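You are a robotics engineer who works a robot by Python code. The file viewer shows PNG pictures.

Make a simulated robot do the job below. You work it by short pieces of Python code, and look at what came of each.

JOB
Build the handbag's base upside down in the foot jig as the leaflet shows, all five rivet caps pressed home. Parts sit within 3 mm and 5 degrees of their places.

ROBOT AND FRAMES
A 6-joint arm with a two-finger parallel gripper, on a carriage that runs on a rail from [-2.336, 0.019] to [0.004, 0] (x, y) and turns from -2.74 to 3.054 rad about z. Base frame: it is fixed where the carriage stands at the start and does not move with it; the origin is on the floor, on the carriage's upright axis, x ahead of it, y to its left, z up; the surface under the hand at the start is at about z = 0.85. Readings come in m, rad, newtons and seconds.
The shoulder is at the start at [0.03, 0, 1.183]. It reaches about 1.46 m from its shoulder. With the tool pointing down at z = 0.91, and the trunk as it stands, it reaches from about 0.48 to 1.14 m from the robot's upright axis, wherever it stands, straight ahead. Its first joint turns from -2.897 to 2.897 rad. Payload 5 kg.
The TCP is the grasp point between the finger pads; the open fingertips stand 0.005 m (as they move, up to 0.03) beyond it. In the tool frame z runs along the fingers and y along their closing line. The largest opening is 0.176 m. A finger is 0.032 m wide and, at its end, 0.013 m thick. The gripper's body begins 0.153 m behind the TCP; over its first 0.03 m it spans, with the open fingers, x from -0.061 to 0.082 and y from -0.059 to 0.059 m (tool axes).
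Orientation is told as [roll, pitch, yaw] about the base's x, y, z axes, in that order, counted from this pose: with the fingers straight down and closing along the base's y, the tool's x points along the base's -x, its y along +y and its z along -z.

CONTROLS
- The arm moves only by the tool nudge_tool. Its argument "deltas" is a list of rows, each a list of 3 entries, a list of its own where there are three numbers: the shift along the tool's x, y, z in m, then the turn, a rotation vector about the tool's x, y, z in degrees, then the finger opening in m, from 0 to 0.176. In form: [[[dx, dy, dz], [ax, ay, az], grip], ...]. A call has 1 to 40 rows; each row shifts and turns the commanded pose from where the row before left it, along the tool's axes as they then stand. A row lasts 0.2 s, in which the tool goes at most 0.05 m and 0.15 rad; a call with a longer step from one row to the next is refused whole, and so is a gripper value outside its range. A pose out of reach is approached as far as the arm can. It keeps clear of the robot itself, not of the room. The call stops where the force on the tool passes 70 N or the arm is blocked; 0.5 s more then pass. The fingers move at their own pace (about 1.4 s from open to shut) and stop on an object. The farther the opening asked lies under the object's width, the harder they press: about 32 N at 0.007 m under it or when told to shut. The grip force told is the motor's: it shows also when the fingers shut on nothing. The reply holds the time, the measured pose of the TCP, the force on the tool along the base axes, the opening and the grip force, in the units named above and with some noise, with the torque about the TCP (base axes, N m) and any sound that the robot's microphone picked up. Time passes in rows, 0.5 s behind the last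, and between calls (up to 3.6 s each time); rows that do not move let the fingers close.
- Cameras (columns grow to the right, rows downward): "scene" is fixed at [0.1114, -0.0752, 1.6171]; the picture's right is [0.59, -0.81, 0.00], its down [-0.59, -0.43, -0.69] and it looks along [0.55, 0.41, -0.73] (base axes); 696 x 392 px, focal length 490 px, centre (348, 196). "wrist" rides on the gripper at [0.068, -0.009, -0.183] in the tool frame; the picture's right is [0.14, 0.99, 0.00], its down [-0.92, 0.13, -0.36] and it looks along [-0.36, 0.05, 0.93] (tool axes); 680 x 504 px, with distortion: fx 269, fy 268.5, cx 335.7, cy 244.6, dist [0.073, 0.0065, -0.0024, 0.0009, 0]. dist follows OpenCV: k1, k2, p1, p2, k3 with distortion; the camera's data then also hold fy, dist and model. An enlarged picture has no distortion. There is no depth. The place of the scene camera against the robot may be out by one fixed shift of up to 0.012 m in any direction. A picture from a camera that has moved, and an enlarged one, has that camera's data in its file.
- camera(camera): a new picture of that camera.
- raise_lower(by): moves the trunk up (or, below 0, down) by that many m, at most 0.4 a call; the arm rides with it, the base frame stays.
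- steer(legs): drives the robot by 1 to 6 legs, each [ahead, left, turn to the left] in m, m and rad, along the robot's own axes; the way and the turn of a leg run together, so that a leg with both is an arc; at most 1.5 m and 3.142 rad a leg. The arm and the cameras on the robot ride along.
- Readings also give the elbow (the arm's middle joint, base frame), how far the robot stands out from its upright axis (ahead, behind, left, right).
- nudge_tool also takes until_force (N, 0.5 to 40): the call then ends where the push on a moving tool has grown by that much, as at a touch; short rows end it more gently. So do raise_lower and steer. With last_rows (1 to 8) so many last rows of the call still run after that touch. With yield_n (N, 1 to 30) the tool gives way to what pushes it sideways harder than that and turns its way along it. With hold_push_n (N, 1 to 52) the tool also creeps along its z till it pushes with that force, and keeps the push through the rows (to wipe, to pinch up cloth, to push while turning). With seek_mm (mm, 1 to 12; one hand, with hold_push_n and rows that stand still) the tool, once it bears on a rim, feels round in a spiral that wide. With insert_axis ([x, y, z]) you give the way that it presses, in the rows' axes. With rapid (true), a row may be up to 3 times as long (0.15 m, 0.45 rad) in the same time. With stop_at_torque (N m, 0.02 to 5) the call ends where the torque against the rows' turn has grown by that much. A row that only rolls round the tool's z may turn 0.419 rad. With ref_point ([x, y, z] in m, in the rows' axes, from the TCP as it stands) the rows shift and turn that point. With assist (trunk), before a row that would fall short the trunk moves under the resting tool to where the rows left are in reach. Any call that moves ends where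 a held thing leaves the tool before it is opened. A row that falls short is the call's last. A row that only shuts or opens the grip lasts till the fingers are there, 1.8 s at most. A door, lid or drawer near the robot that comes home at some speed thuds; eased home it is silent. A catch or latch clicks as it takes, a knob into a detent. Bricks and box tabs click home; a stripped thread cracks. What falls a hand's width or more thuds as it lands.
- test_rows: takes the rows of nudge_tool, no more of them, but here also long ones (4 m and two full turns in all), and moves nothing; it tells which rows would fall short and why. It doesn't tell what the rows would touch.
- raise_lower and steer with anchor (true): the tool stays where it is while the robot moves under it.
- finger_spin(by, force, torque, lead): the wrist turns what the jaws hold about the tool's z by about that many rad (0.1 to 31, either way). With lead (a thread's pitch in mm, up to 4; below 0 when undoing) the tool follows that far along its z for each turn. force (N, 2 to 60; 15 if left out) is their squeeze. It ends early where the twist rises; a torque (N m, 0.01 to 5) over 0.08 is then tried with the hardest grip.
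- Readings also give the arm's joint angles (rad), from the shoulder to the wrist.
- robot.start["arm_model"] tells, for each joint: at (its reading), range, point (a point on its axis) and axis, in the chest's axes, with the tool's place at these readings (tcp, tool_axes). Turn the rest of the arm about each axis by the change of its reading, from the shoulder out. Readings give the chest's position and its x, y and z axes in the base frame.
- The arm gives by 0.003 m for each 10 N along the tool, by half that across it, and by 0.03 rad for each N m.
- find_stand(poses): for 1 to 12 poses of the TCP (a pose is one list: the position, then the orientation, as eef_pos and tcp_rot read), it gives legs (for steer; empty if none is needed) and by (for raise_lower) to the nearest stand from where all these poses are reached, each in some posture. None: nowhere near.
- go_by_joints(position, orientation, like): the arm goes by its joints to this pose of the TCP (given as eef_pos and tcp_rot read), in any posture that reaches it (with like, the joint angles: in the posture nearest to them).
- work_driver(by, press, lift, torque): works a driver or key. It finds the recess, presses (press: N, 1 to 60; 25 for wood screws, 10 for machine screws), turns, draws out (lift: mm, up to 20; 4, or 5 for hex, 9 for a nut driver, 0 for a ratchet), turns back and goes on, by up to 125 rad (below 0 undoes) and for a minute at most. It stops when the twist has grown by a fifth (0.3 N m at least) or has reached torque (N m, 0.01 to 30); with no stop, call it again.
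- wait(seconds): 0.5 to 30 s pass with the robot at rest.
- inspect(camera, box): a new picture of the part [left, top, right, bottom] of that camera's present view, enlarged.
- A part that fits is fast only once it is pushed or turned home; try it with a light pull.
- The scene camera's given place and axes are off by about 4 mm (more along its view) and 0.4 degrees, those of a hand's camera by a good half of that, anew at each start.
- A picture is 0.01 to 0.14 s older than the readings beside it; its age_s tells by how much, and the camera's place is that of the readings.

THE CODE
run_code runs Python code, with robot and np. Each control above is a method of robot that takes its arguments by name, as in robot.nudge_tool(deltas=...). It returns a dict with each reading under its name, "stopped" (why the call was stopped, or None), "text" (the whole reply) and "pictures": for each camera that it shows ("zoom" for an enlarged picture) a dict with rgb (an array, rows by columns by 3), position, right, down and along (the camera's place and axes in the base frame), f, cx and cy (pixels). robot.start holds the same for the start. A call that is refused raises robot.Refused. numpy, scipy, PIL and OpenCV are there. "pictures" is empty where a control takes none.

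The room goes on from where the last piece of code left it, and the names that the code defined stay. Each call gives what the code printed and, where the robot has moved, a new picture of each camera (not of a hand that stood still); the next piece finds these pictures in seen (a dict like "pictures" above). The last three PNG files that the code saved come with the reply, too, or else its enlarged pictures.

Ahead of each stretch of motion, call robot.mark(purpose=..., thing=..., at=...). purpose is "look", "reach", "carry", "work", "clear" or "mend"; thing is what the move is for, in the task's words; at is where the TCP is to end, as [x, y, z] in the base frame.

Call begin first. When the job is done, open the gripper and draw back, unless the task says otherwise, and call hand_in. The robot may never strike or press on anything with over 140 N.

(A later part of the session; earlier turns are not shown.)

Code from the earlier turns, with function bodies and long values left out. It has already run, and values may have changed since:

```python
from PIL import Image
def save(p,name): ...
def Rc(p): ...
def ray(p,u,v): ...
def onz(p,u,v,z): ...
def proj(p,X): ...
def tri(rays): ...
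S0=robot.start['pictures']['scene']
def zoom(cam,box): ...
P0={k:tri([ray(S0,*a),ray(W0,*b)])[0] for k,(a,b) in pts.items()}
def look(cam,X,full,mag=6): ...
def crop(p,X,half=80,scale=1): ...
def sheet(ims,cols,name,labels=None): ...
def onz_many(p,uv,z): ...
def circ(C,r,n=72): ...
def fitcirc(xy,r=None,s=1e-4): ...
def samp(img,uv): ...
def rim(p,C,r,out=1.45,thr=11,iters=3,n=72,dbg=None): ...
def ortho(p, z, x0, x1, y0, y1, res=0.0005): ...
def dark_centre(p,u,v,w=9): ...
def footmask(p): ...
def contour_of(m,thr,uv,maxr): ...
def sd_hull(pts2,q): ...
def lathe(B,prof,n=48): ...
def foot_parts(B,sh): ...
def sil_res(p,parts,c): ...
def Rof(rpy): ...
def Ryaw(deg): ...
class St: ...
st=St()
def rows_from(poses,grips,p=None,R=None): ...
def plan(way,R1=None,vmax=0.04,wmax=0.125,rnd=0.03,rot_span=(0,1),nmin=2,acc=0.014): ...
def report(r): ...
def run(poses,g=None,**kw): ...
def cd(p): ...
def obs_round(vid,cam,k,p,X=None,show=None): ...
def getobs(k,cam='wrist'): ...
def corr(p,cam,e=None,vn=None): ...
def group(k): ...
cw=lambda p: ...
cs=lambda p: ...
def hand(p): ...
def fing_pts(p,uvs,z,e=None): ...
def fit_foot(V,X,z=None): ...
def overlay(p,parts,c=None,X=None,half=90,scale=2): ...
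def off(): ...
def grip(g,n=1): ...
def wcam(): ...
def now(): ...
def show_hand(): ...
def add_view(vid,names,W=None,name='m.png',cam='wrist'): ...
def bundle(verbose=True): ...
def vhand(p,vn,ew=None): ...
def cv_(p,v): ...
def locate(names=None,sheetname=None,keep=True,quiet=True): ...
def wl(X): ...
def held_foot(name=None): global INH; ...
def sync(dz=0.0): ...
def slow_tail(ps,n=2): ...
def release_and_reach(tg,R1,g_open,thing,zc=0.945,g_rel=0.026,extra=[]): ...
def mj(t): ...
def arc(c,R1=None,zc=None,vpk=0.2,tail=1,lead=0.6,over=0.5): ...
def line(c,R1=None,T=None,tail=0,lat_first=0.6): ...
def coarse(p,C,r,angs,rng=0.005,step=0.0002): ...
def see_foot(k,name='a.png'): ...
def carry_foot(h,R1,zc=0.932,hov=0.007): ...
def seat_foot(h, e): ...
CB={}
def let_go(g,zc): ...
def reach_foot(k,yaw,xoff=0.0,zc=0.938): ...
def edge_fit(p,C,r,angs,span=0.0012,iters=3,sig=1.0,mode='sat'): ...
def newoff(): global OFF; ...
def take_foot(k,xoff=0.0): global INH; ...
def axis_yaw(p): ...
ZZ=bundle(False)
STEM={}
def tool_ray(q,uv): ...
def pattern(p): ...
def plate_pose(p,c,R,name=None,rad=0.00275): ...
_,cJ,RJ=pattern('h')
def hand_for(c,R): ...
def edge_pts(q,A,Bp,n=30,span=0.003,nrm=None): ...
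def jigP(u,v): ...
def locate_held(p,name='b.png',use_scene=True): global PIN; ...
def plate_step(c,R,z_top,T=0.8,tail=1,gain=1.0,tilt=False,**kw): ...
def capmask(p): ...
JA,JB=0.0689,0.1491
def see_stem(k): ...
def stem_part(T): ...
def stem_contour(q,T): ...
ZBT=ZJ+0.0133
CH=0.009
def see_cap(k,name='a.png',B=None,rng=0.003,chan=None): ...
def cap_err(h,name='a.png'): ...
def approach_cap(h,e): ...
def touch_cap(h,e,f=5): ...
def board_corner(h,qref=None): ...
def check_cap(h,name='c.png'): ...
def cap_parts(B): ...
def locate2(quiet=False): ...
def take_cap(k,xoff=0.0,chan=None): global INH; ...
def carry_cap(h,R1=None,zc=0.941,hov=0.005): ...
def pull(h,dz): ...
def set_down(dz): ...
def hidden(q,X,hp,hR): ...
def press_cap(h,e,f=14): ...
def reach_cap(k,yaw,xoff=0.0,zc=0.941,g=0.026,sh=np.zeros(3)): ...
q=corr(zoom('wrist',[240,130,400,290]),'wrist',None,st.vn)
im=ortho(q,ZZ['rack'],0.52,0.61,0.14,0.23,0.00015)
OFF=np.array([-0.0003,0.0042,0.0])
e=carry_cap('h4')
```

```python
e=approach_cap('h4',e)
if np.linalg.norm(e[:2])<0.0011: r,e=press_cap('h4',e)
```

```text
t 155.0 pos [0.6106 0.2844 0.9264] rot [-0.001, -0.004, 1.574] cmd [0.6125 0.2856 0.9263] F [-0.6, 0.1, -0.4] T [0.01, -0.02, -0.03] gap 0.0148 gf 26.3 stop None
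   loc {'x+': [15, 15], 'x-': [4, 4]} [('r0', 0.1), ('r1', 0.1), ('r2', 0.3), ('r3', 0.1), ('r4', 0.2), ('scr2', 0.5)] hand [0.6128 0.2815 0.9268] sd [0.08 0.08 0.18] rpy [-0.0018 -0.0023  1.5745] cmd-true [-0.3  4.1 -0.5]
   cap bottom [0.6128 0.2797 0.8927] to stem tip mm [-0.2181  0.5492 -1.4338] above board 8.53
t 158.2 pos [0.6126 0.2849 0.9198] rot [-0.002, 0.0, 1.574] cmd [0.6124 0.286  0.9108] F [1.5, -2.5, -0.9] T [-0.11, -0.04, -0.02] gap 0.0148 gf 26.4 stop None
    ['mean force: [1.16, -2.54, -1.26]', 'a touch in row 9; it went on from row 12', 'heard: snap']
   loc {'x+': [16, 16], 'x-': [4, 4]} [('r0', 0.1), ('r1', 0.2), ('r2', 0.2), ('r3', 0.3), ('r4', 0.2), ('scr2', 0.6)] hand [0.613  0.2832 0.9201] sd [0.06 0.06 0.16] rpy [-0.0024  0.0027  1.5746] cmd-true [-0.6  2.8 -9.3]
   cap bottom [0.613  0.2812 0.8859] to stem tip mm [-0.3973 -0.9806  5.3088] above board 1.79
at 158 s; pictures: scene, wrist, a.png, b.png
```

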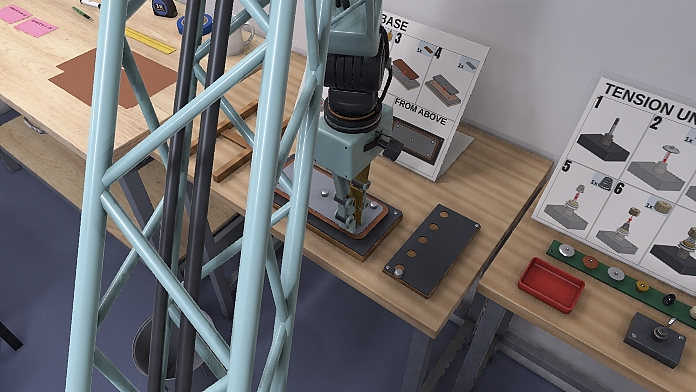

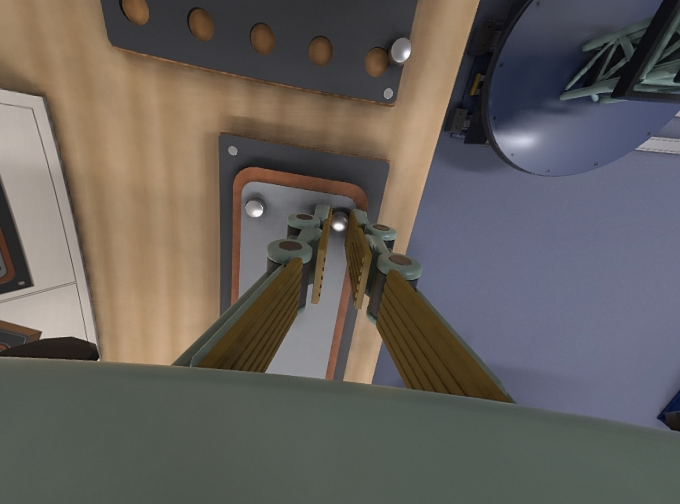

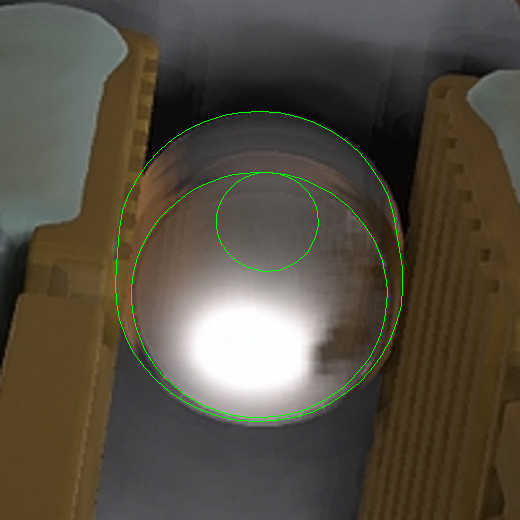

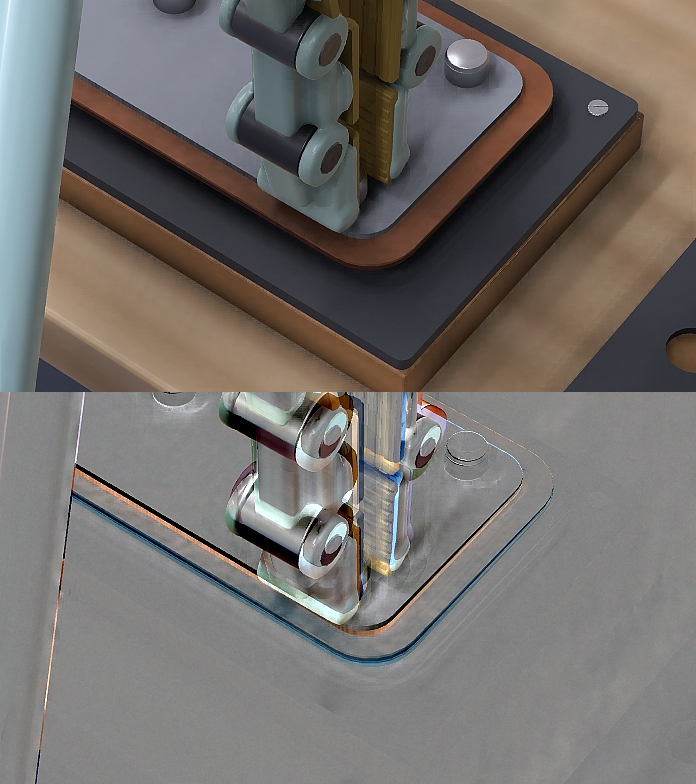

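```python
p0=st.p.copy();run([(p0+[0.0002,-0.0004,-0.001],st.R),(p0+[0.0003,-0.0007,-0.0017],st.R)])
let_go(0.023,0.94)
OFF=np.array([-0.0003,0.0042,0.0])
reach_cap('c4',90,0.0,zc=0.938)
ch4=lambda a:-np.clip(a[...,2],0,95)/100.
B,res=see_cap('c4',chan=ch4)
```

```text
t 158.9 pos [0.6107 0.2846 0.9182] rot [-0.001, 0.0, 1.574] cmd [0.6127 0.2853 0.9188] F [-0.1, -1.4, -0.5] T [-0.02, -0.03, 0.01] gap 0.0148 gf 26.5 stop None
t 159.4 pos [0.611  0.284  0.9182] rot [-0.001, 0.0, 1.574] cmd [0.6127 0.2853 0.9188] F [-0.6, -0.6, 0.0] T [0.02, -0.01, -0.04] gap 0.0229 gf 0.0 stop None
    ['mean force: [0.22, -0.51, -0.88]']
t 161.9 pos [0.5854 0.163  0.914 ] rot [0.005, 0.002, 1.575] cmd [0.587  0.1627 0.9157] F [0.4, 0.1, 0.1] T [-0.01, 0.0, 0.03] gap 0.0259 gf 0.1 stop None
   loc {'x-': [18, 18]} [('r1', 0.4), ('r2', 0.0), ('r3', 0.1), ('r4', 0.2), ('scr2', 0.3)] hand [0.587  0.1601 0.9145] sd [0.07 0.06 0.27] rpy [0.0038 0.0035 1.5749] cmd-true [-0.   2.6  1.2]
   cap c4 [0.5872 0.1585 0.8607] moved mm [-0.0385 -0.0008  0.    ] r 6.84 res mm 0.047 in tool [ 0.0014 -0.0004  0.0538]
at 162 s; pictures: scene, wrist, a.png
```

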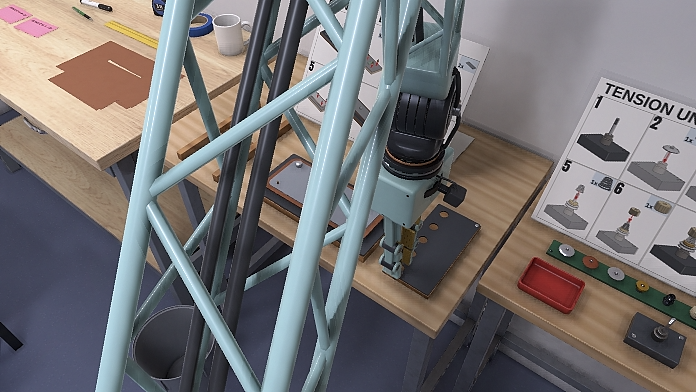

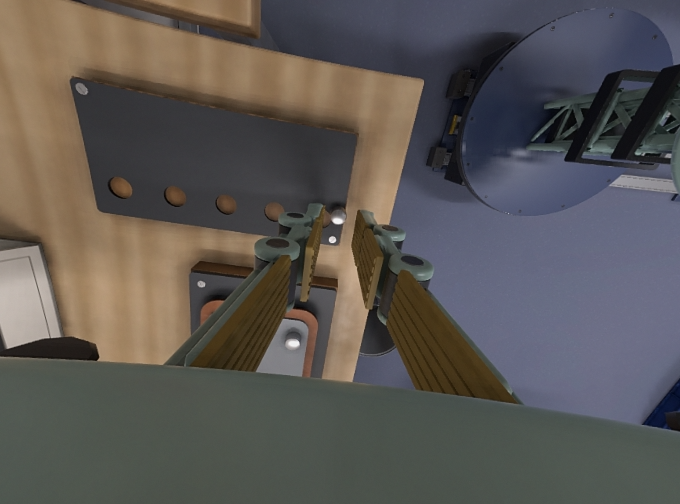

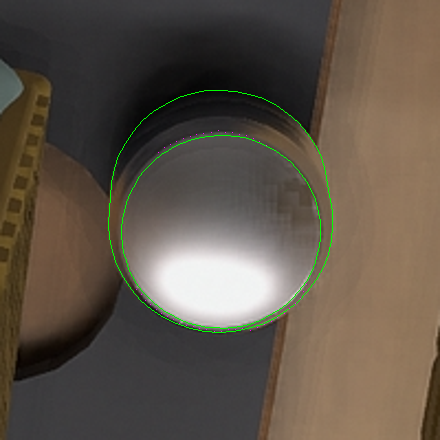

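```python
OFF=np.array([-0.0002,0.0035,0.0])
take_cap('c4',0.0,chan=ch4)
STEM['h2'][:2]=0.7*STEM['h2'][:2]+0.3*P0['h2'][:2]
OFF=np.array([-0.0001,0.0035,0.0])
e=carry_cap('h2',zc=0.943)
```

```text
cap c4 [0.5872 0.1585 0.8607] moved mm [-0.053  -0.0074  0.    ] r 6.85 res mm 0.047 in tool [ 0.0014 -0.0004  0.0538]
t 163.3 pos [0.5858 0.1612 0.8944] rot [0.005, 0.002, 1.575] cmd [0.5871 0.1613 0.8949] F [-0.3, 0.0, 0.0] T [-0.03, 0.0, -0.02] gap 0.0259 gf 0.1 stop None
   loc {'x-': [14, 14]} [('r1', 0.3), ('r2', 0.1), ('r3', 0.1), ('r4', 0.2), ('scr2', 0.3)] hand [0.587  0.1584 0.8943] sd [0.06 0.07 0.23] rpy [0.0031 0.0044 1.5747] cmd-true [0.2 2.9 0.6]
   cap in tool [-0.0002 -0.0003  0.0336]
t 164.1 pos [0.586  0.1611 0.8945] rot [-0.004, 0.0, 1.574] cmd [0.5871 0.1613 0.8949] F [0.2, 0.1, -0.5] T [-0.04, 0.01, 0.0] gap 0.0147 gf 30.6 stop None
    ['mean force: [0.08, 0.09, 0.15]']
   loc {} [('r1', 0.1), ('r2', 0.1), ('r3', 0.1), ('r4', 0.0), ('scr2', 0.9)] hand [0.5872 0.1583 0.8946] sd [0.08 0.11 0.26] rpy [-0.0042  0.0014  1.5752] cmd-true [-0.1  3.   0.3]
   cap c4 [0.587  0.1585 0.8607] moved mm [-0.3266  0.0295  0.    ] r 6.84 res mm 0.033 in tool [-0.0002  0.0003  0.0339]
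   INH [-0.0002  0.0001  0.0339]
t 168.6 pos [0.6151 0.4837 0.9299] rot [-0.003, -0.002, 1.574] cmd [0.6144 0.4837 0.9301] F [-1.3, 0.2, 0.9] T [-0.02, -0.01, 0.05] gap 0.0147 gf 30.7 stop None
    ['mean force: [0.28, 0.49, -0.11]']
   loc {'x+': [30, 30], 'x-': [24, 24]} [] hand [0.6154 0.4798 0.9303] sd [0.09 1.25 0.18] rpy [-0.0016 -0.0027  1.574 ] cmd-true [-1.1  3.9 -0.3]
   cap bottom [0.6154 0.4801 0.8965] to stem tip mm [-1.0229  0.2926 -5.2603] above board 12.36
at 169 s; pictures: scene, wrist, b.png, a.png
```

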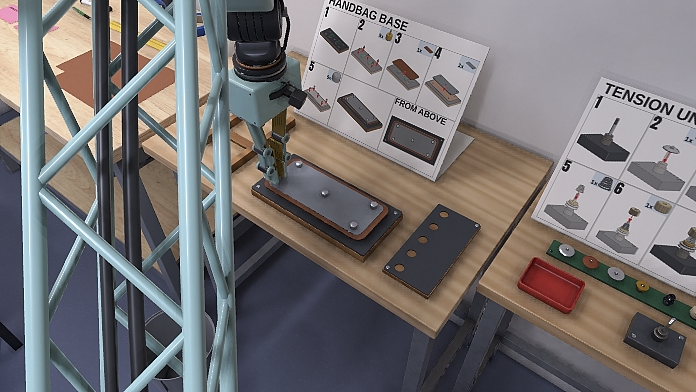

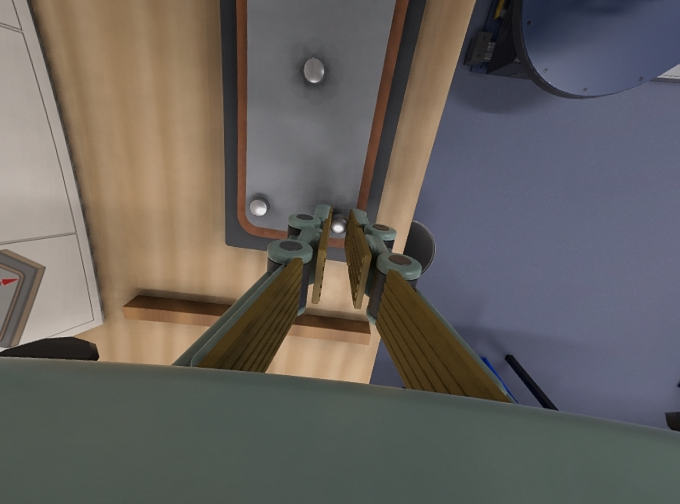

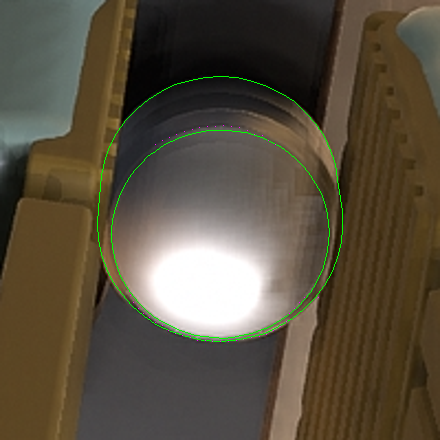

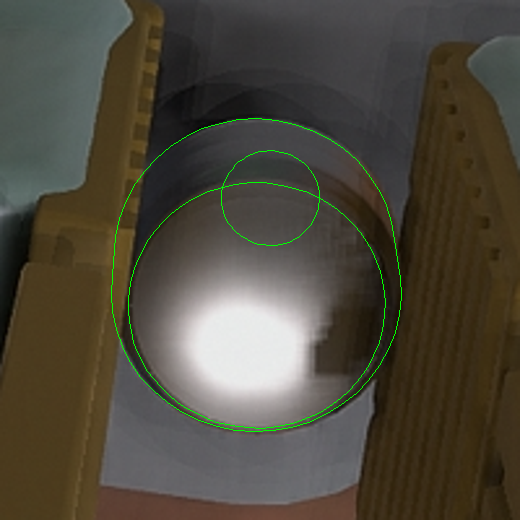

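```python
_hid2=hidden
def hidden(q,X,hp,hR):
    X=np.atleast_2d(X);out=_hid2(q,X,hp,hR);L=(X-cJ)@RJ
    on=np.abs(L[:,1]-JB)<0.001
    out[on&((L[:,0]>0.038)|(np.abs(X[:,0]-hp[0])<0.005))]=False
    return out
locate2();e=cap_err('h2')
if abs(st.hp[1]-0.4798)<0.003:
    e=approach_cap('h2',e)
```

```text
loc {'x+': [30, 30], 'x-': [24, 24], 'y+': [4, 4]} [] hand [0.6154 0.4818 0.9304] sd [0.09 0.24 0.2 ] rpy [-0.0017 -0.0032  1.5741] cmd-true [-1.1  1.9 -0.3]
   cap bottom [0.6154 0.4821 0.8965] to stem tip mm [-1.0339 -1.7174 -5.3037] above board 12.4
t 169.7 pos [0.6133 0.4825 0.9261] rot [-0.003, 0.0, 1.574] cmd [0.6136 0.4824 0.926 ] F [0.0, 0.2, -0.9] T [0.02, 0.02, 0.01] gap 0.0147 gf 30.3 stop None
   loc {'x+': [30, 30], 'x-': [23, 23], 'y+': [4, 4]} [] hand [0.6146 0.4798 0.9267] sd [0.08 0.21 0.18] rpy [-0.0023 -0.002   1.5735] cmd-true [-1.   2.5 -0.8]
   cap bottom [0.6146 0.4801 0.8929] to stem tip mm [-0.2114  0.2378 -1.6619] above board 8.76
at 170 s; pictures: scene, wrist, a.png
```

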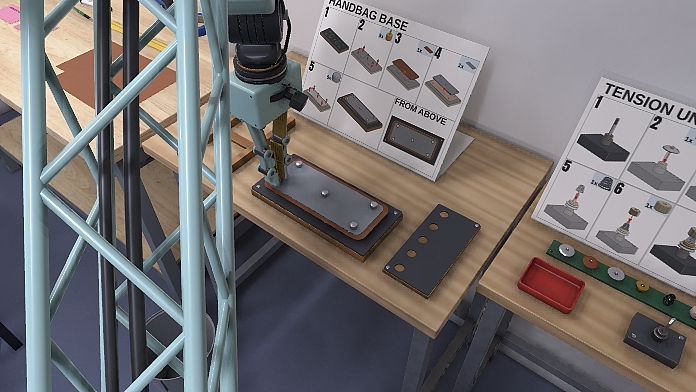

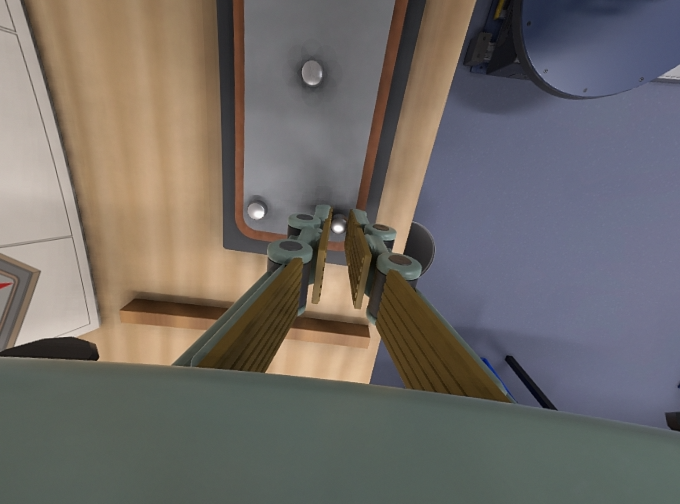

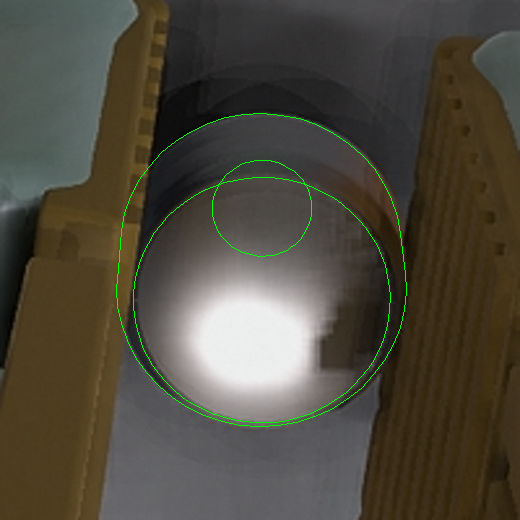

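```python
r,e=press_cap('h2',e)
```

```text
t 172.8 pos [0.6123 0.4822 0.918 ] rot [-0.007, -0.002, 1.571] cmd [0.6134 0.4825 0.9102] F [3.7, 1.4, -1.4] T [0.11, -0.13, -0.03] gap 0.0147 gf 30.4 stop None
    ['mean force: [3.06, 1.72, -1.99]', 'a touch in row 9; it went on from row 12', 'heard: snap']
   loc {'x+': [29, 29], 'x-': [23, 23], 'y+': [6, 6]} [] hand [0.6138 0.48   0.9197] sd [0.08 0.17 0.17] rpy [-0.0064 -0.0004  1.5733] cmd-true [-0.3  2.6 -9.5]
   cap bottom [0.6139 0.4802 0.8858] to stem tip mm [0.4771 0.1777 5.4027] above board 1.7
at 173 s; pictures: scene, wrist, a.png, b.png
```

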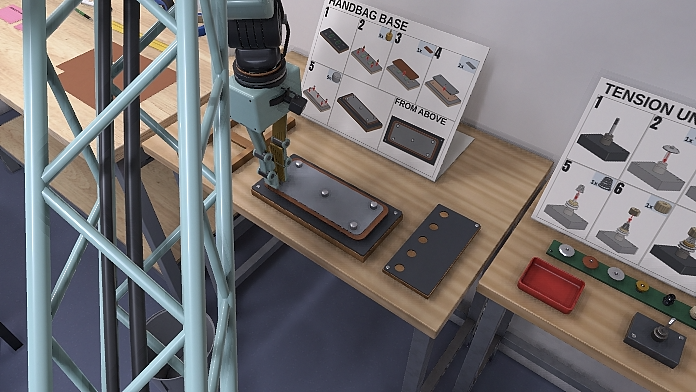

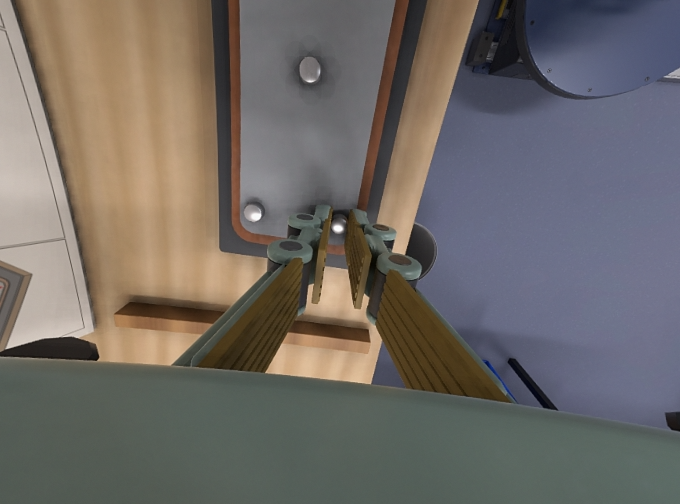

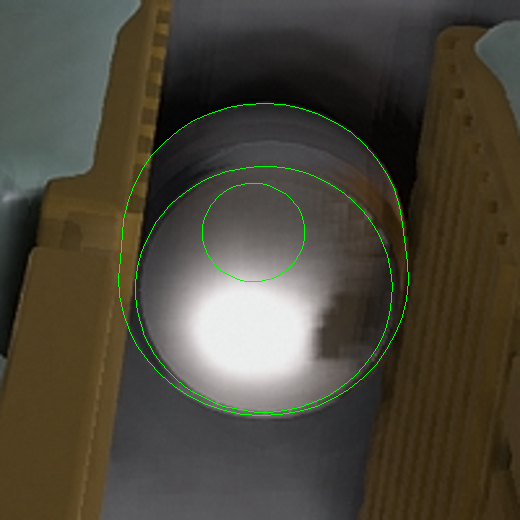

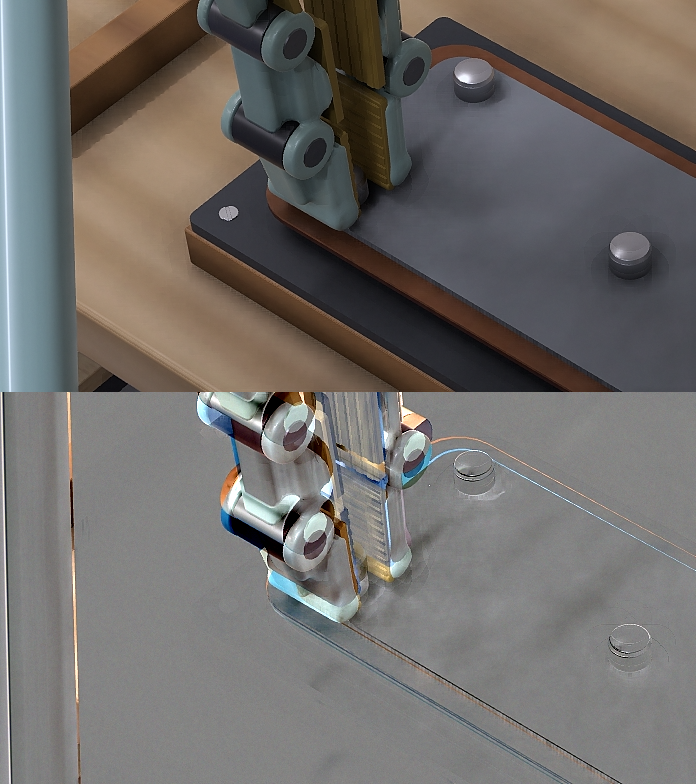

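```python
p0=st.p.copy();run([(p0+[0.0004,0.0002,-0.001],st.R),(p0+[0.0008,0.0004,-0.0018],st.R)])
t=np.array([0.625,0.455,1.07])
robot.mark(purpose='clear',thing='rivet cap',at=[float(x) for x in t])
run([(st.p,st.R)],0.023)
p0=st.p.copy();n=9;ps=[(np.r_[p0[:2]+(t-p0)[:2]*mj((s-0.3)/0.7),p0[2]+(t-p0)[2]*mj(s)],st.R) for s in np.arange(1,n+1)/n];ps+=[ps[-1]]*2
r=run(ps,[0.023]*3+[0.13]*(len(ps)-3))
locate2()
save(zoom('scene',[245,145,410,265]),'a.png')
q=corr(zoom('wrist',[230,0,470,300]),'wrist',None,st.vn);ortho(q,ZBT,0.56,0.735,0.22,0.54,0.00028).save('b.png')
```

```text
t 173.4 pos [0.6125 0.4823 0.9181] rot [-0.005, 0.001, 1.573] cmd [0.6142 0.4829 0.9183] F [2.5, 1.3, 0.2] T [0.05, -0.03, 0.0] gap 0.0147 gf 30.4 stop None
t 174.2 pos [0.6125 0.4822 0.9177] rot [-0.005, 0.001, 1.573] cmd [0.6142 0.4829 0.9183] F [0.7, 0.4, -0.6] T [-0.03, 0.03, -0.02] gap 0.0223 gf 0.0 stop None
    ['mean force: [0.53, 0.11, -0.29]']
t 176.5 pos [0.6237 0.4529 1.0715] rot [0.001, 0.006, 1.573] cmd [0.625 0.455 1.07 ] F [0.1, -0.4, 0.8] T [0.05, 0.01, -0.01] gap 0.1303 gf 0.1 stop None
    ['mean force: [0.16, -0.12, 0.22]']
   loc {'x+': [45, 45], 'x-': [48, 48], 'y+': [20, 20]} [('scr', 1.9)] hand [0.6245 0.4512 1.0728] sd [0.22 0.3  0.18] rpy [0.0014 0.0031 1.5748] cmd-true [ 0.5  3.8 -2.8]
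at 177 s; pictures: scene, wrist, a.png, b.png
```

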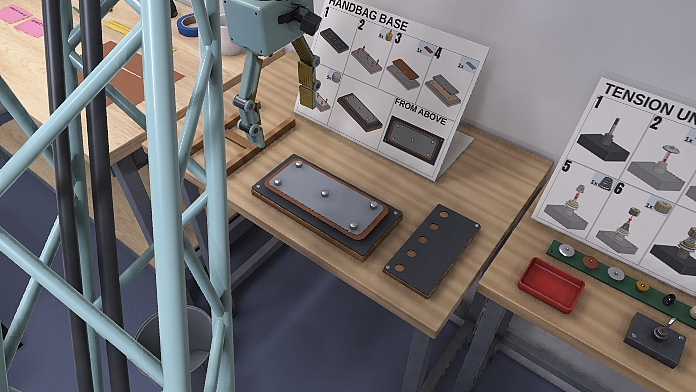

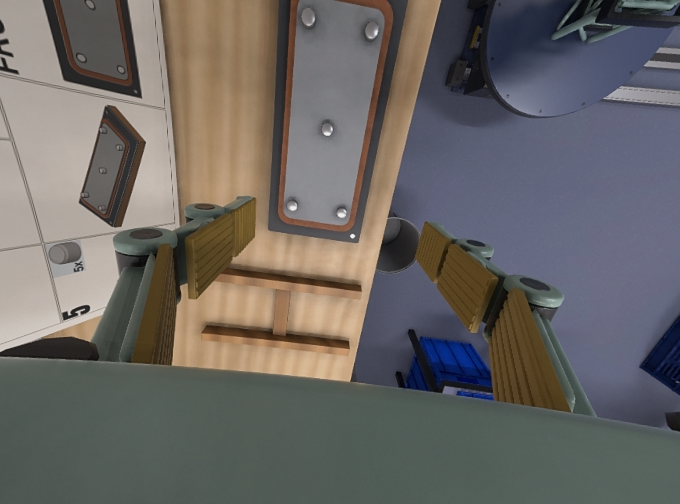

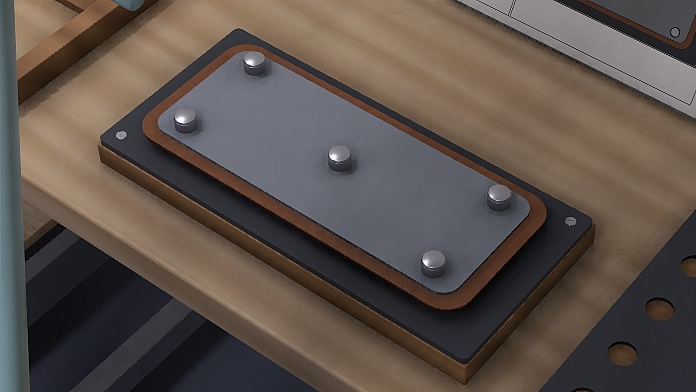

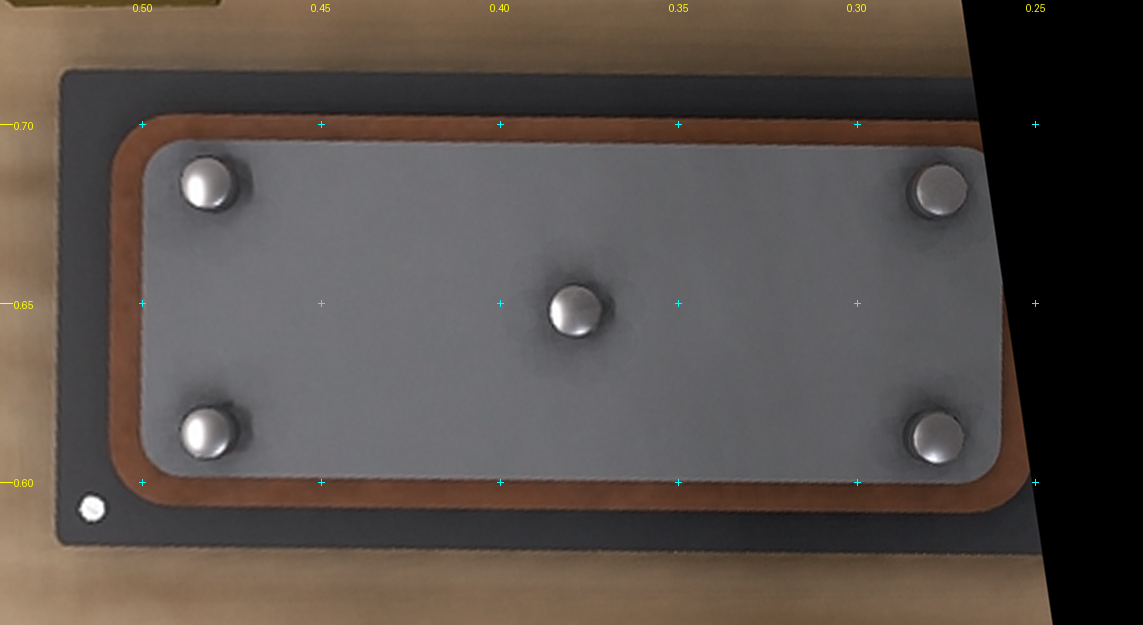

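```python
S=robot.camera(camera='scene')['pictures']['scene'];ims=[];ims2=[];A=np.radians(np.arange(0,360,5));u=np.c_[np.cos(A),np.sin(A),0*A]
for h in ['h0','h1','h2','h3','h4']:
    X=np.r_[P0[h][:2],ZBT+CH];qs=cs(look('scene',X,cs(S)));qw=wl(X);rays=[]
    for q in (qs,qw):
        C=coarse(q,X,0.0067,A,rng=0.002,step=0.0001);rays.append(ray(q,*proj(q,C)))
    T,e_=tri(rays);print(h,'off pocket mm',(T-P0[h])[:2]*1e3,'rim above board mm',round((T[2]-CH-ZBT)*1e3,2),'ray miss',round(e_[0]*1e3,2))
    ims.append(overlay(qs,cap_parts(T-[0,0,CH]),half=33,scale=4));ims2.append(overlay(qw,cap_parts(T-[0,0,CH]),half=55,scale=2.4))
sheet(ims+ims2,5,'a.png')
Image.fromarray(np.clip(128+(S['rgb'].astype(int)-S0['rgb'].astype(int))*2,0,255).astype(np.uint8)).save('b.png')
```

```text
h0 off pocket mm [-0.3514 -0.1586] rim above board mm 0.52 ray miss 0.1
h1 off pocket mm [-0.2485  0.7816] rim above board mm 0.34 ray miss 0.16
h2 off pocket mm [-0.7123  0.1128] rim above board mm 0.6 ray miss 0.27
h3 off pocket mm [-0.615   0.2377] rim above board mm 0.71 ray miss 0.04
h4 off pocket mm [-0.2137  0.5167] rim above board mm 0.84 ray miss 0.04
at 177 s; pictures: a.png, b.png
```

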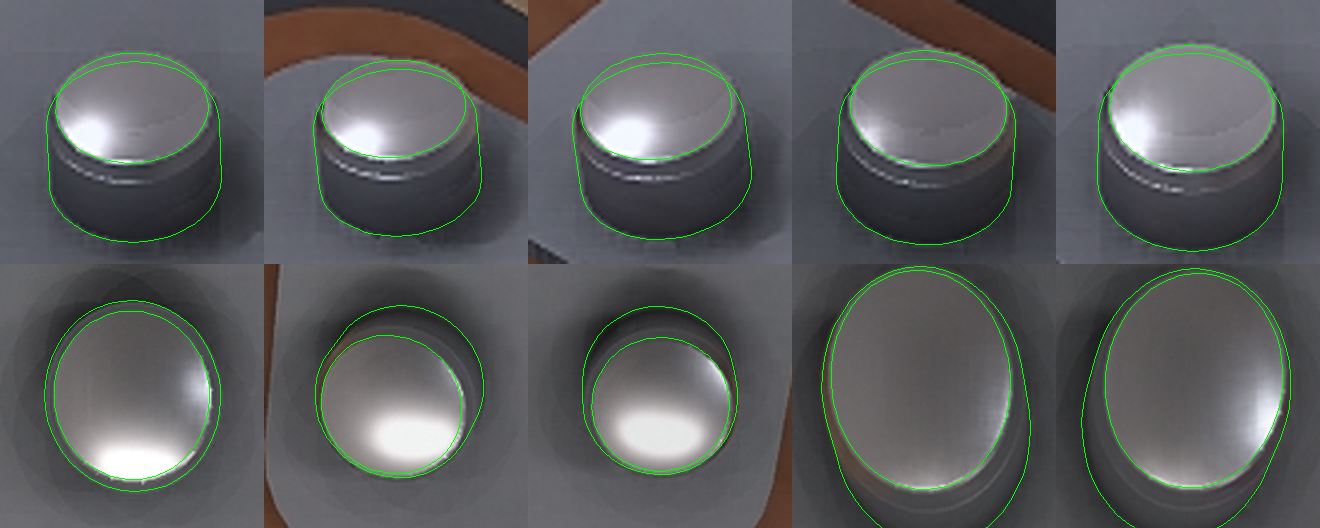

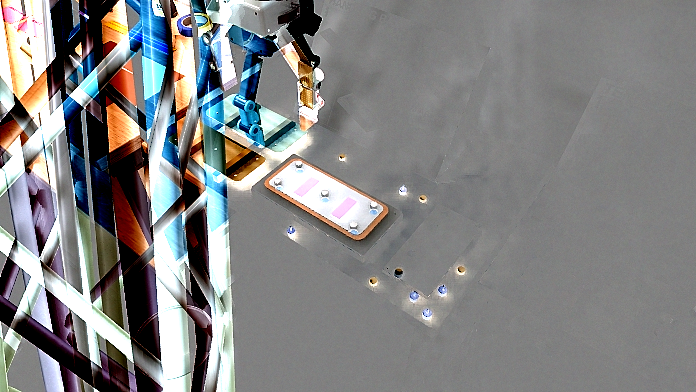

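Request:
hand_in()

```text
Handed in.
```

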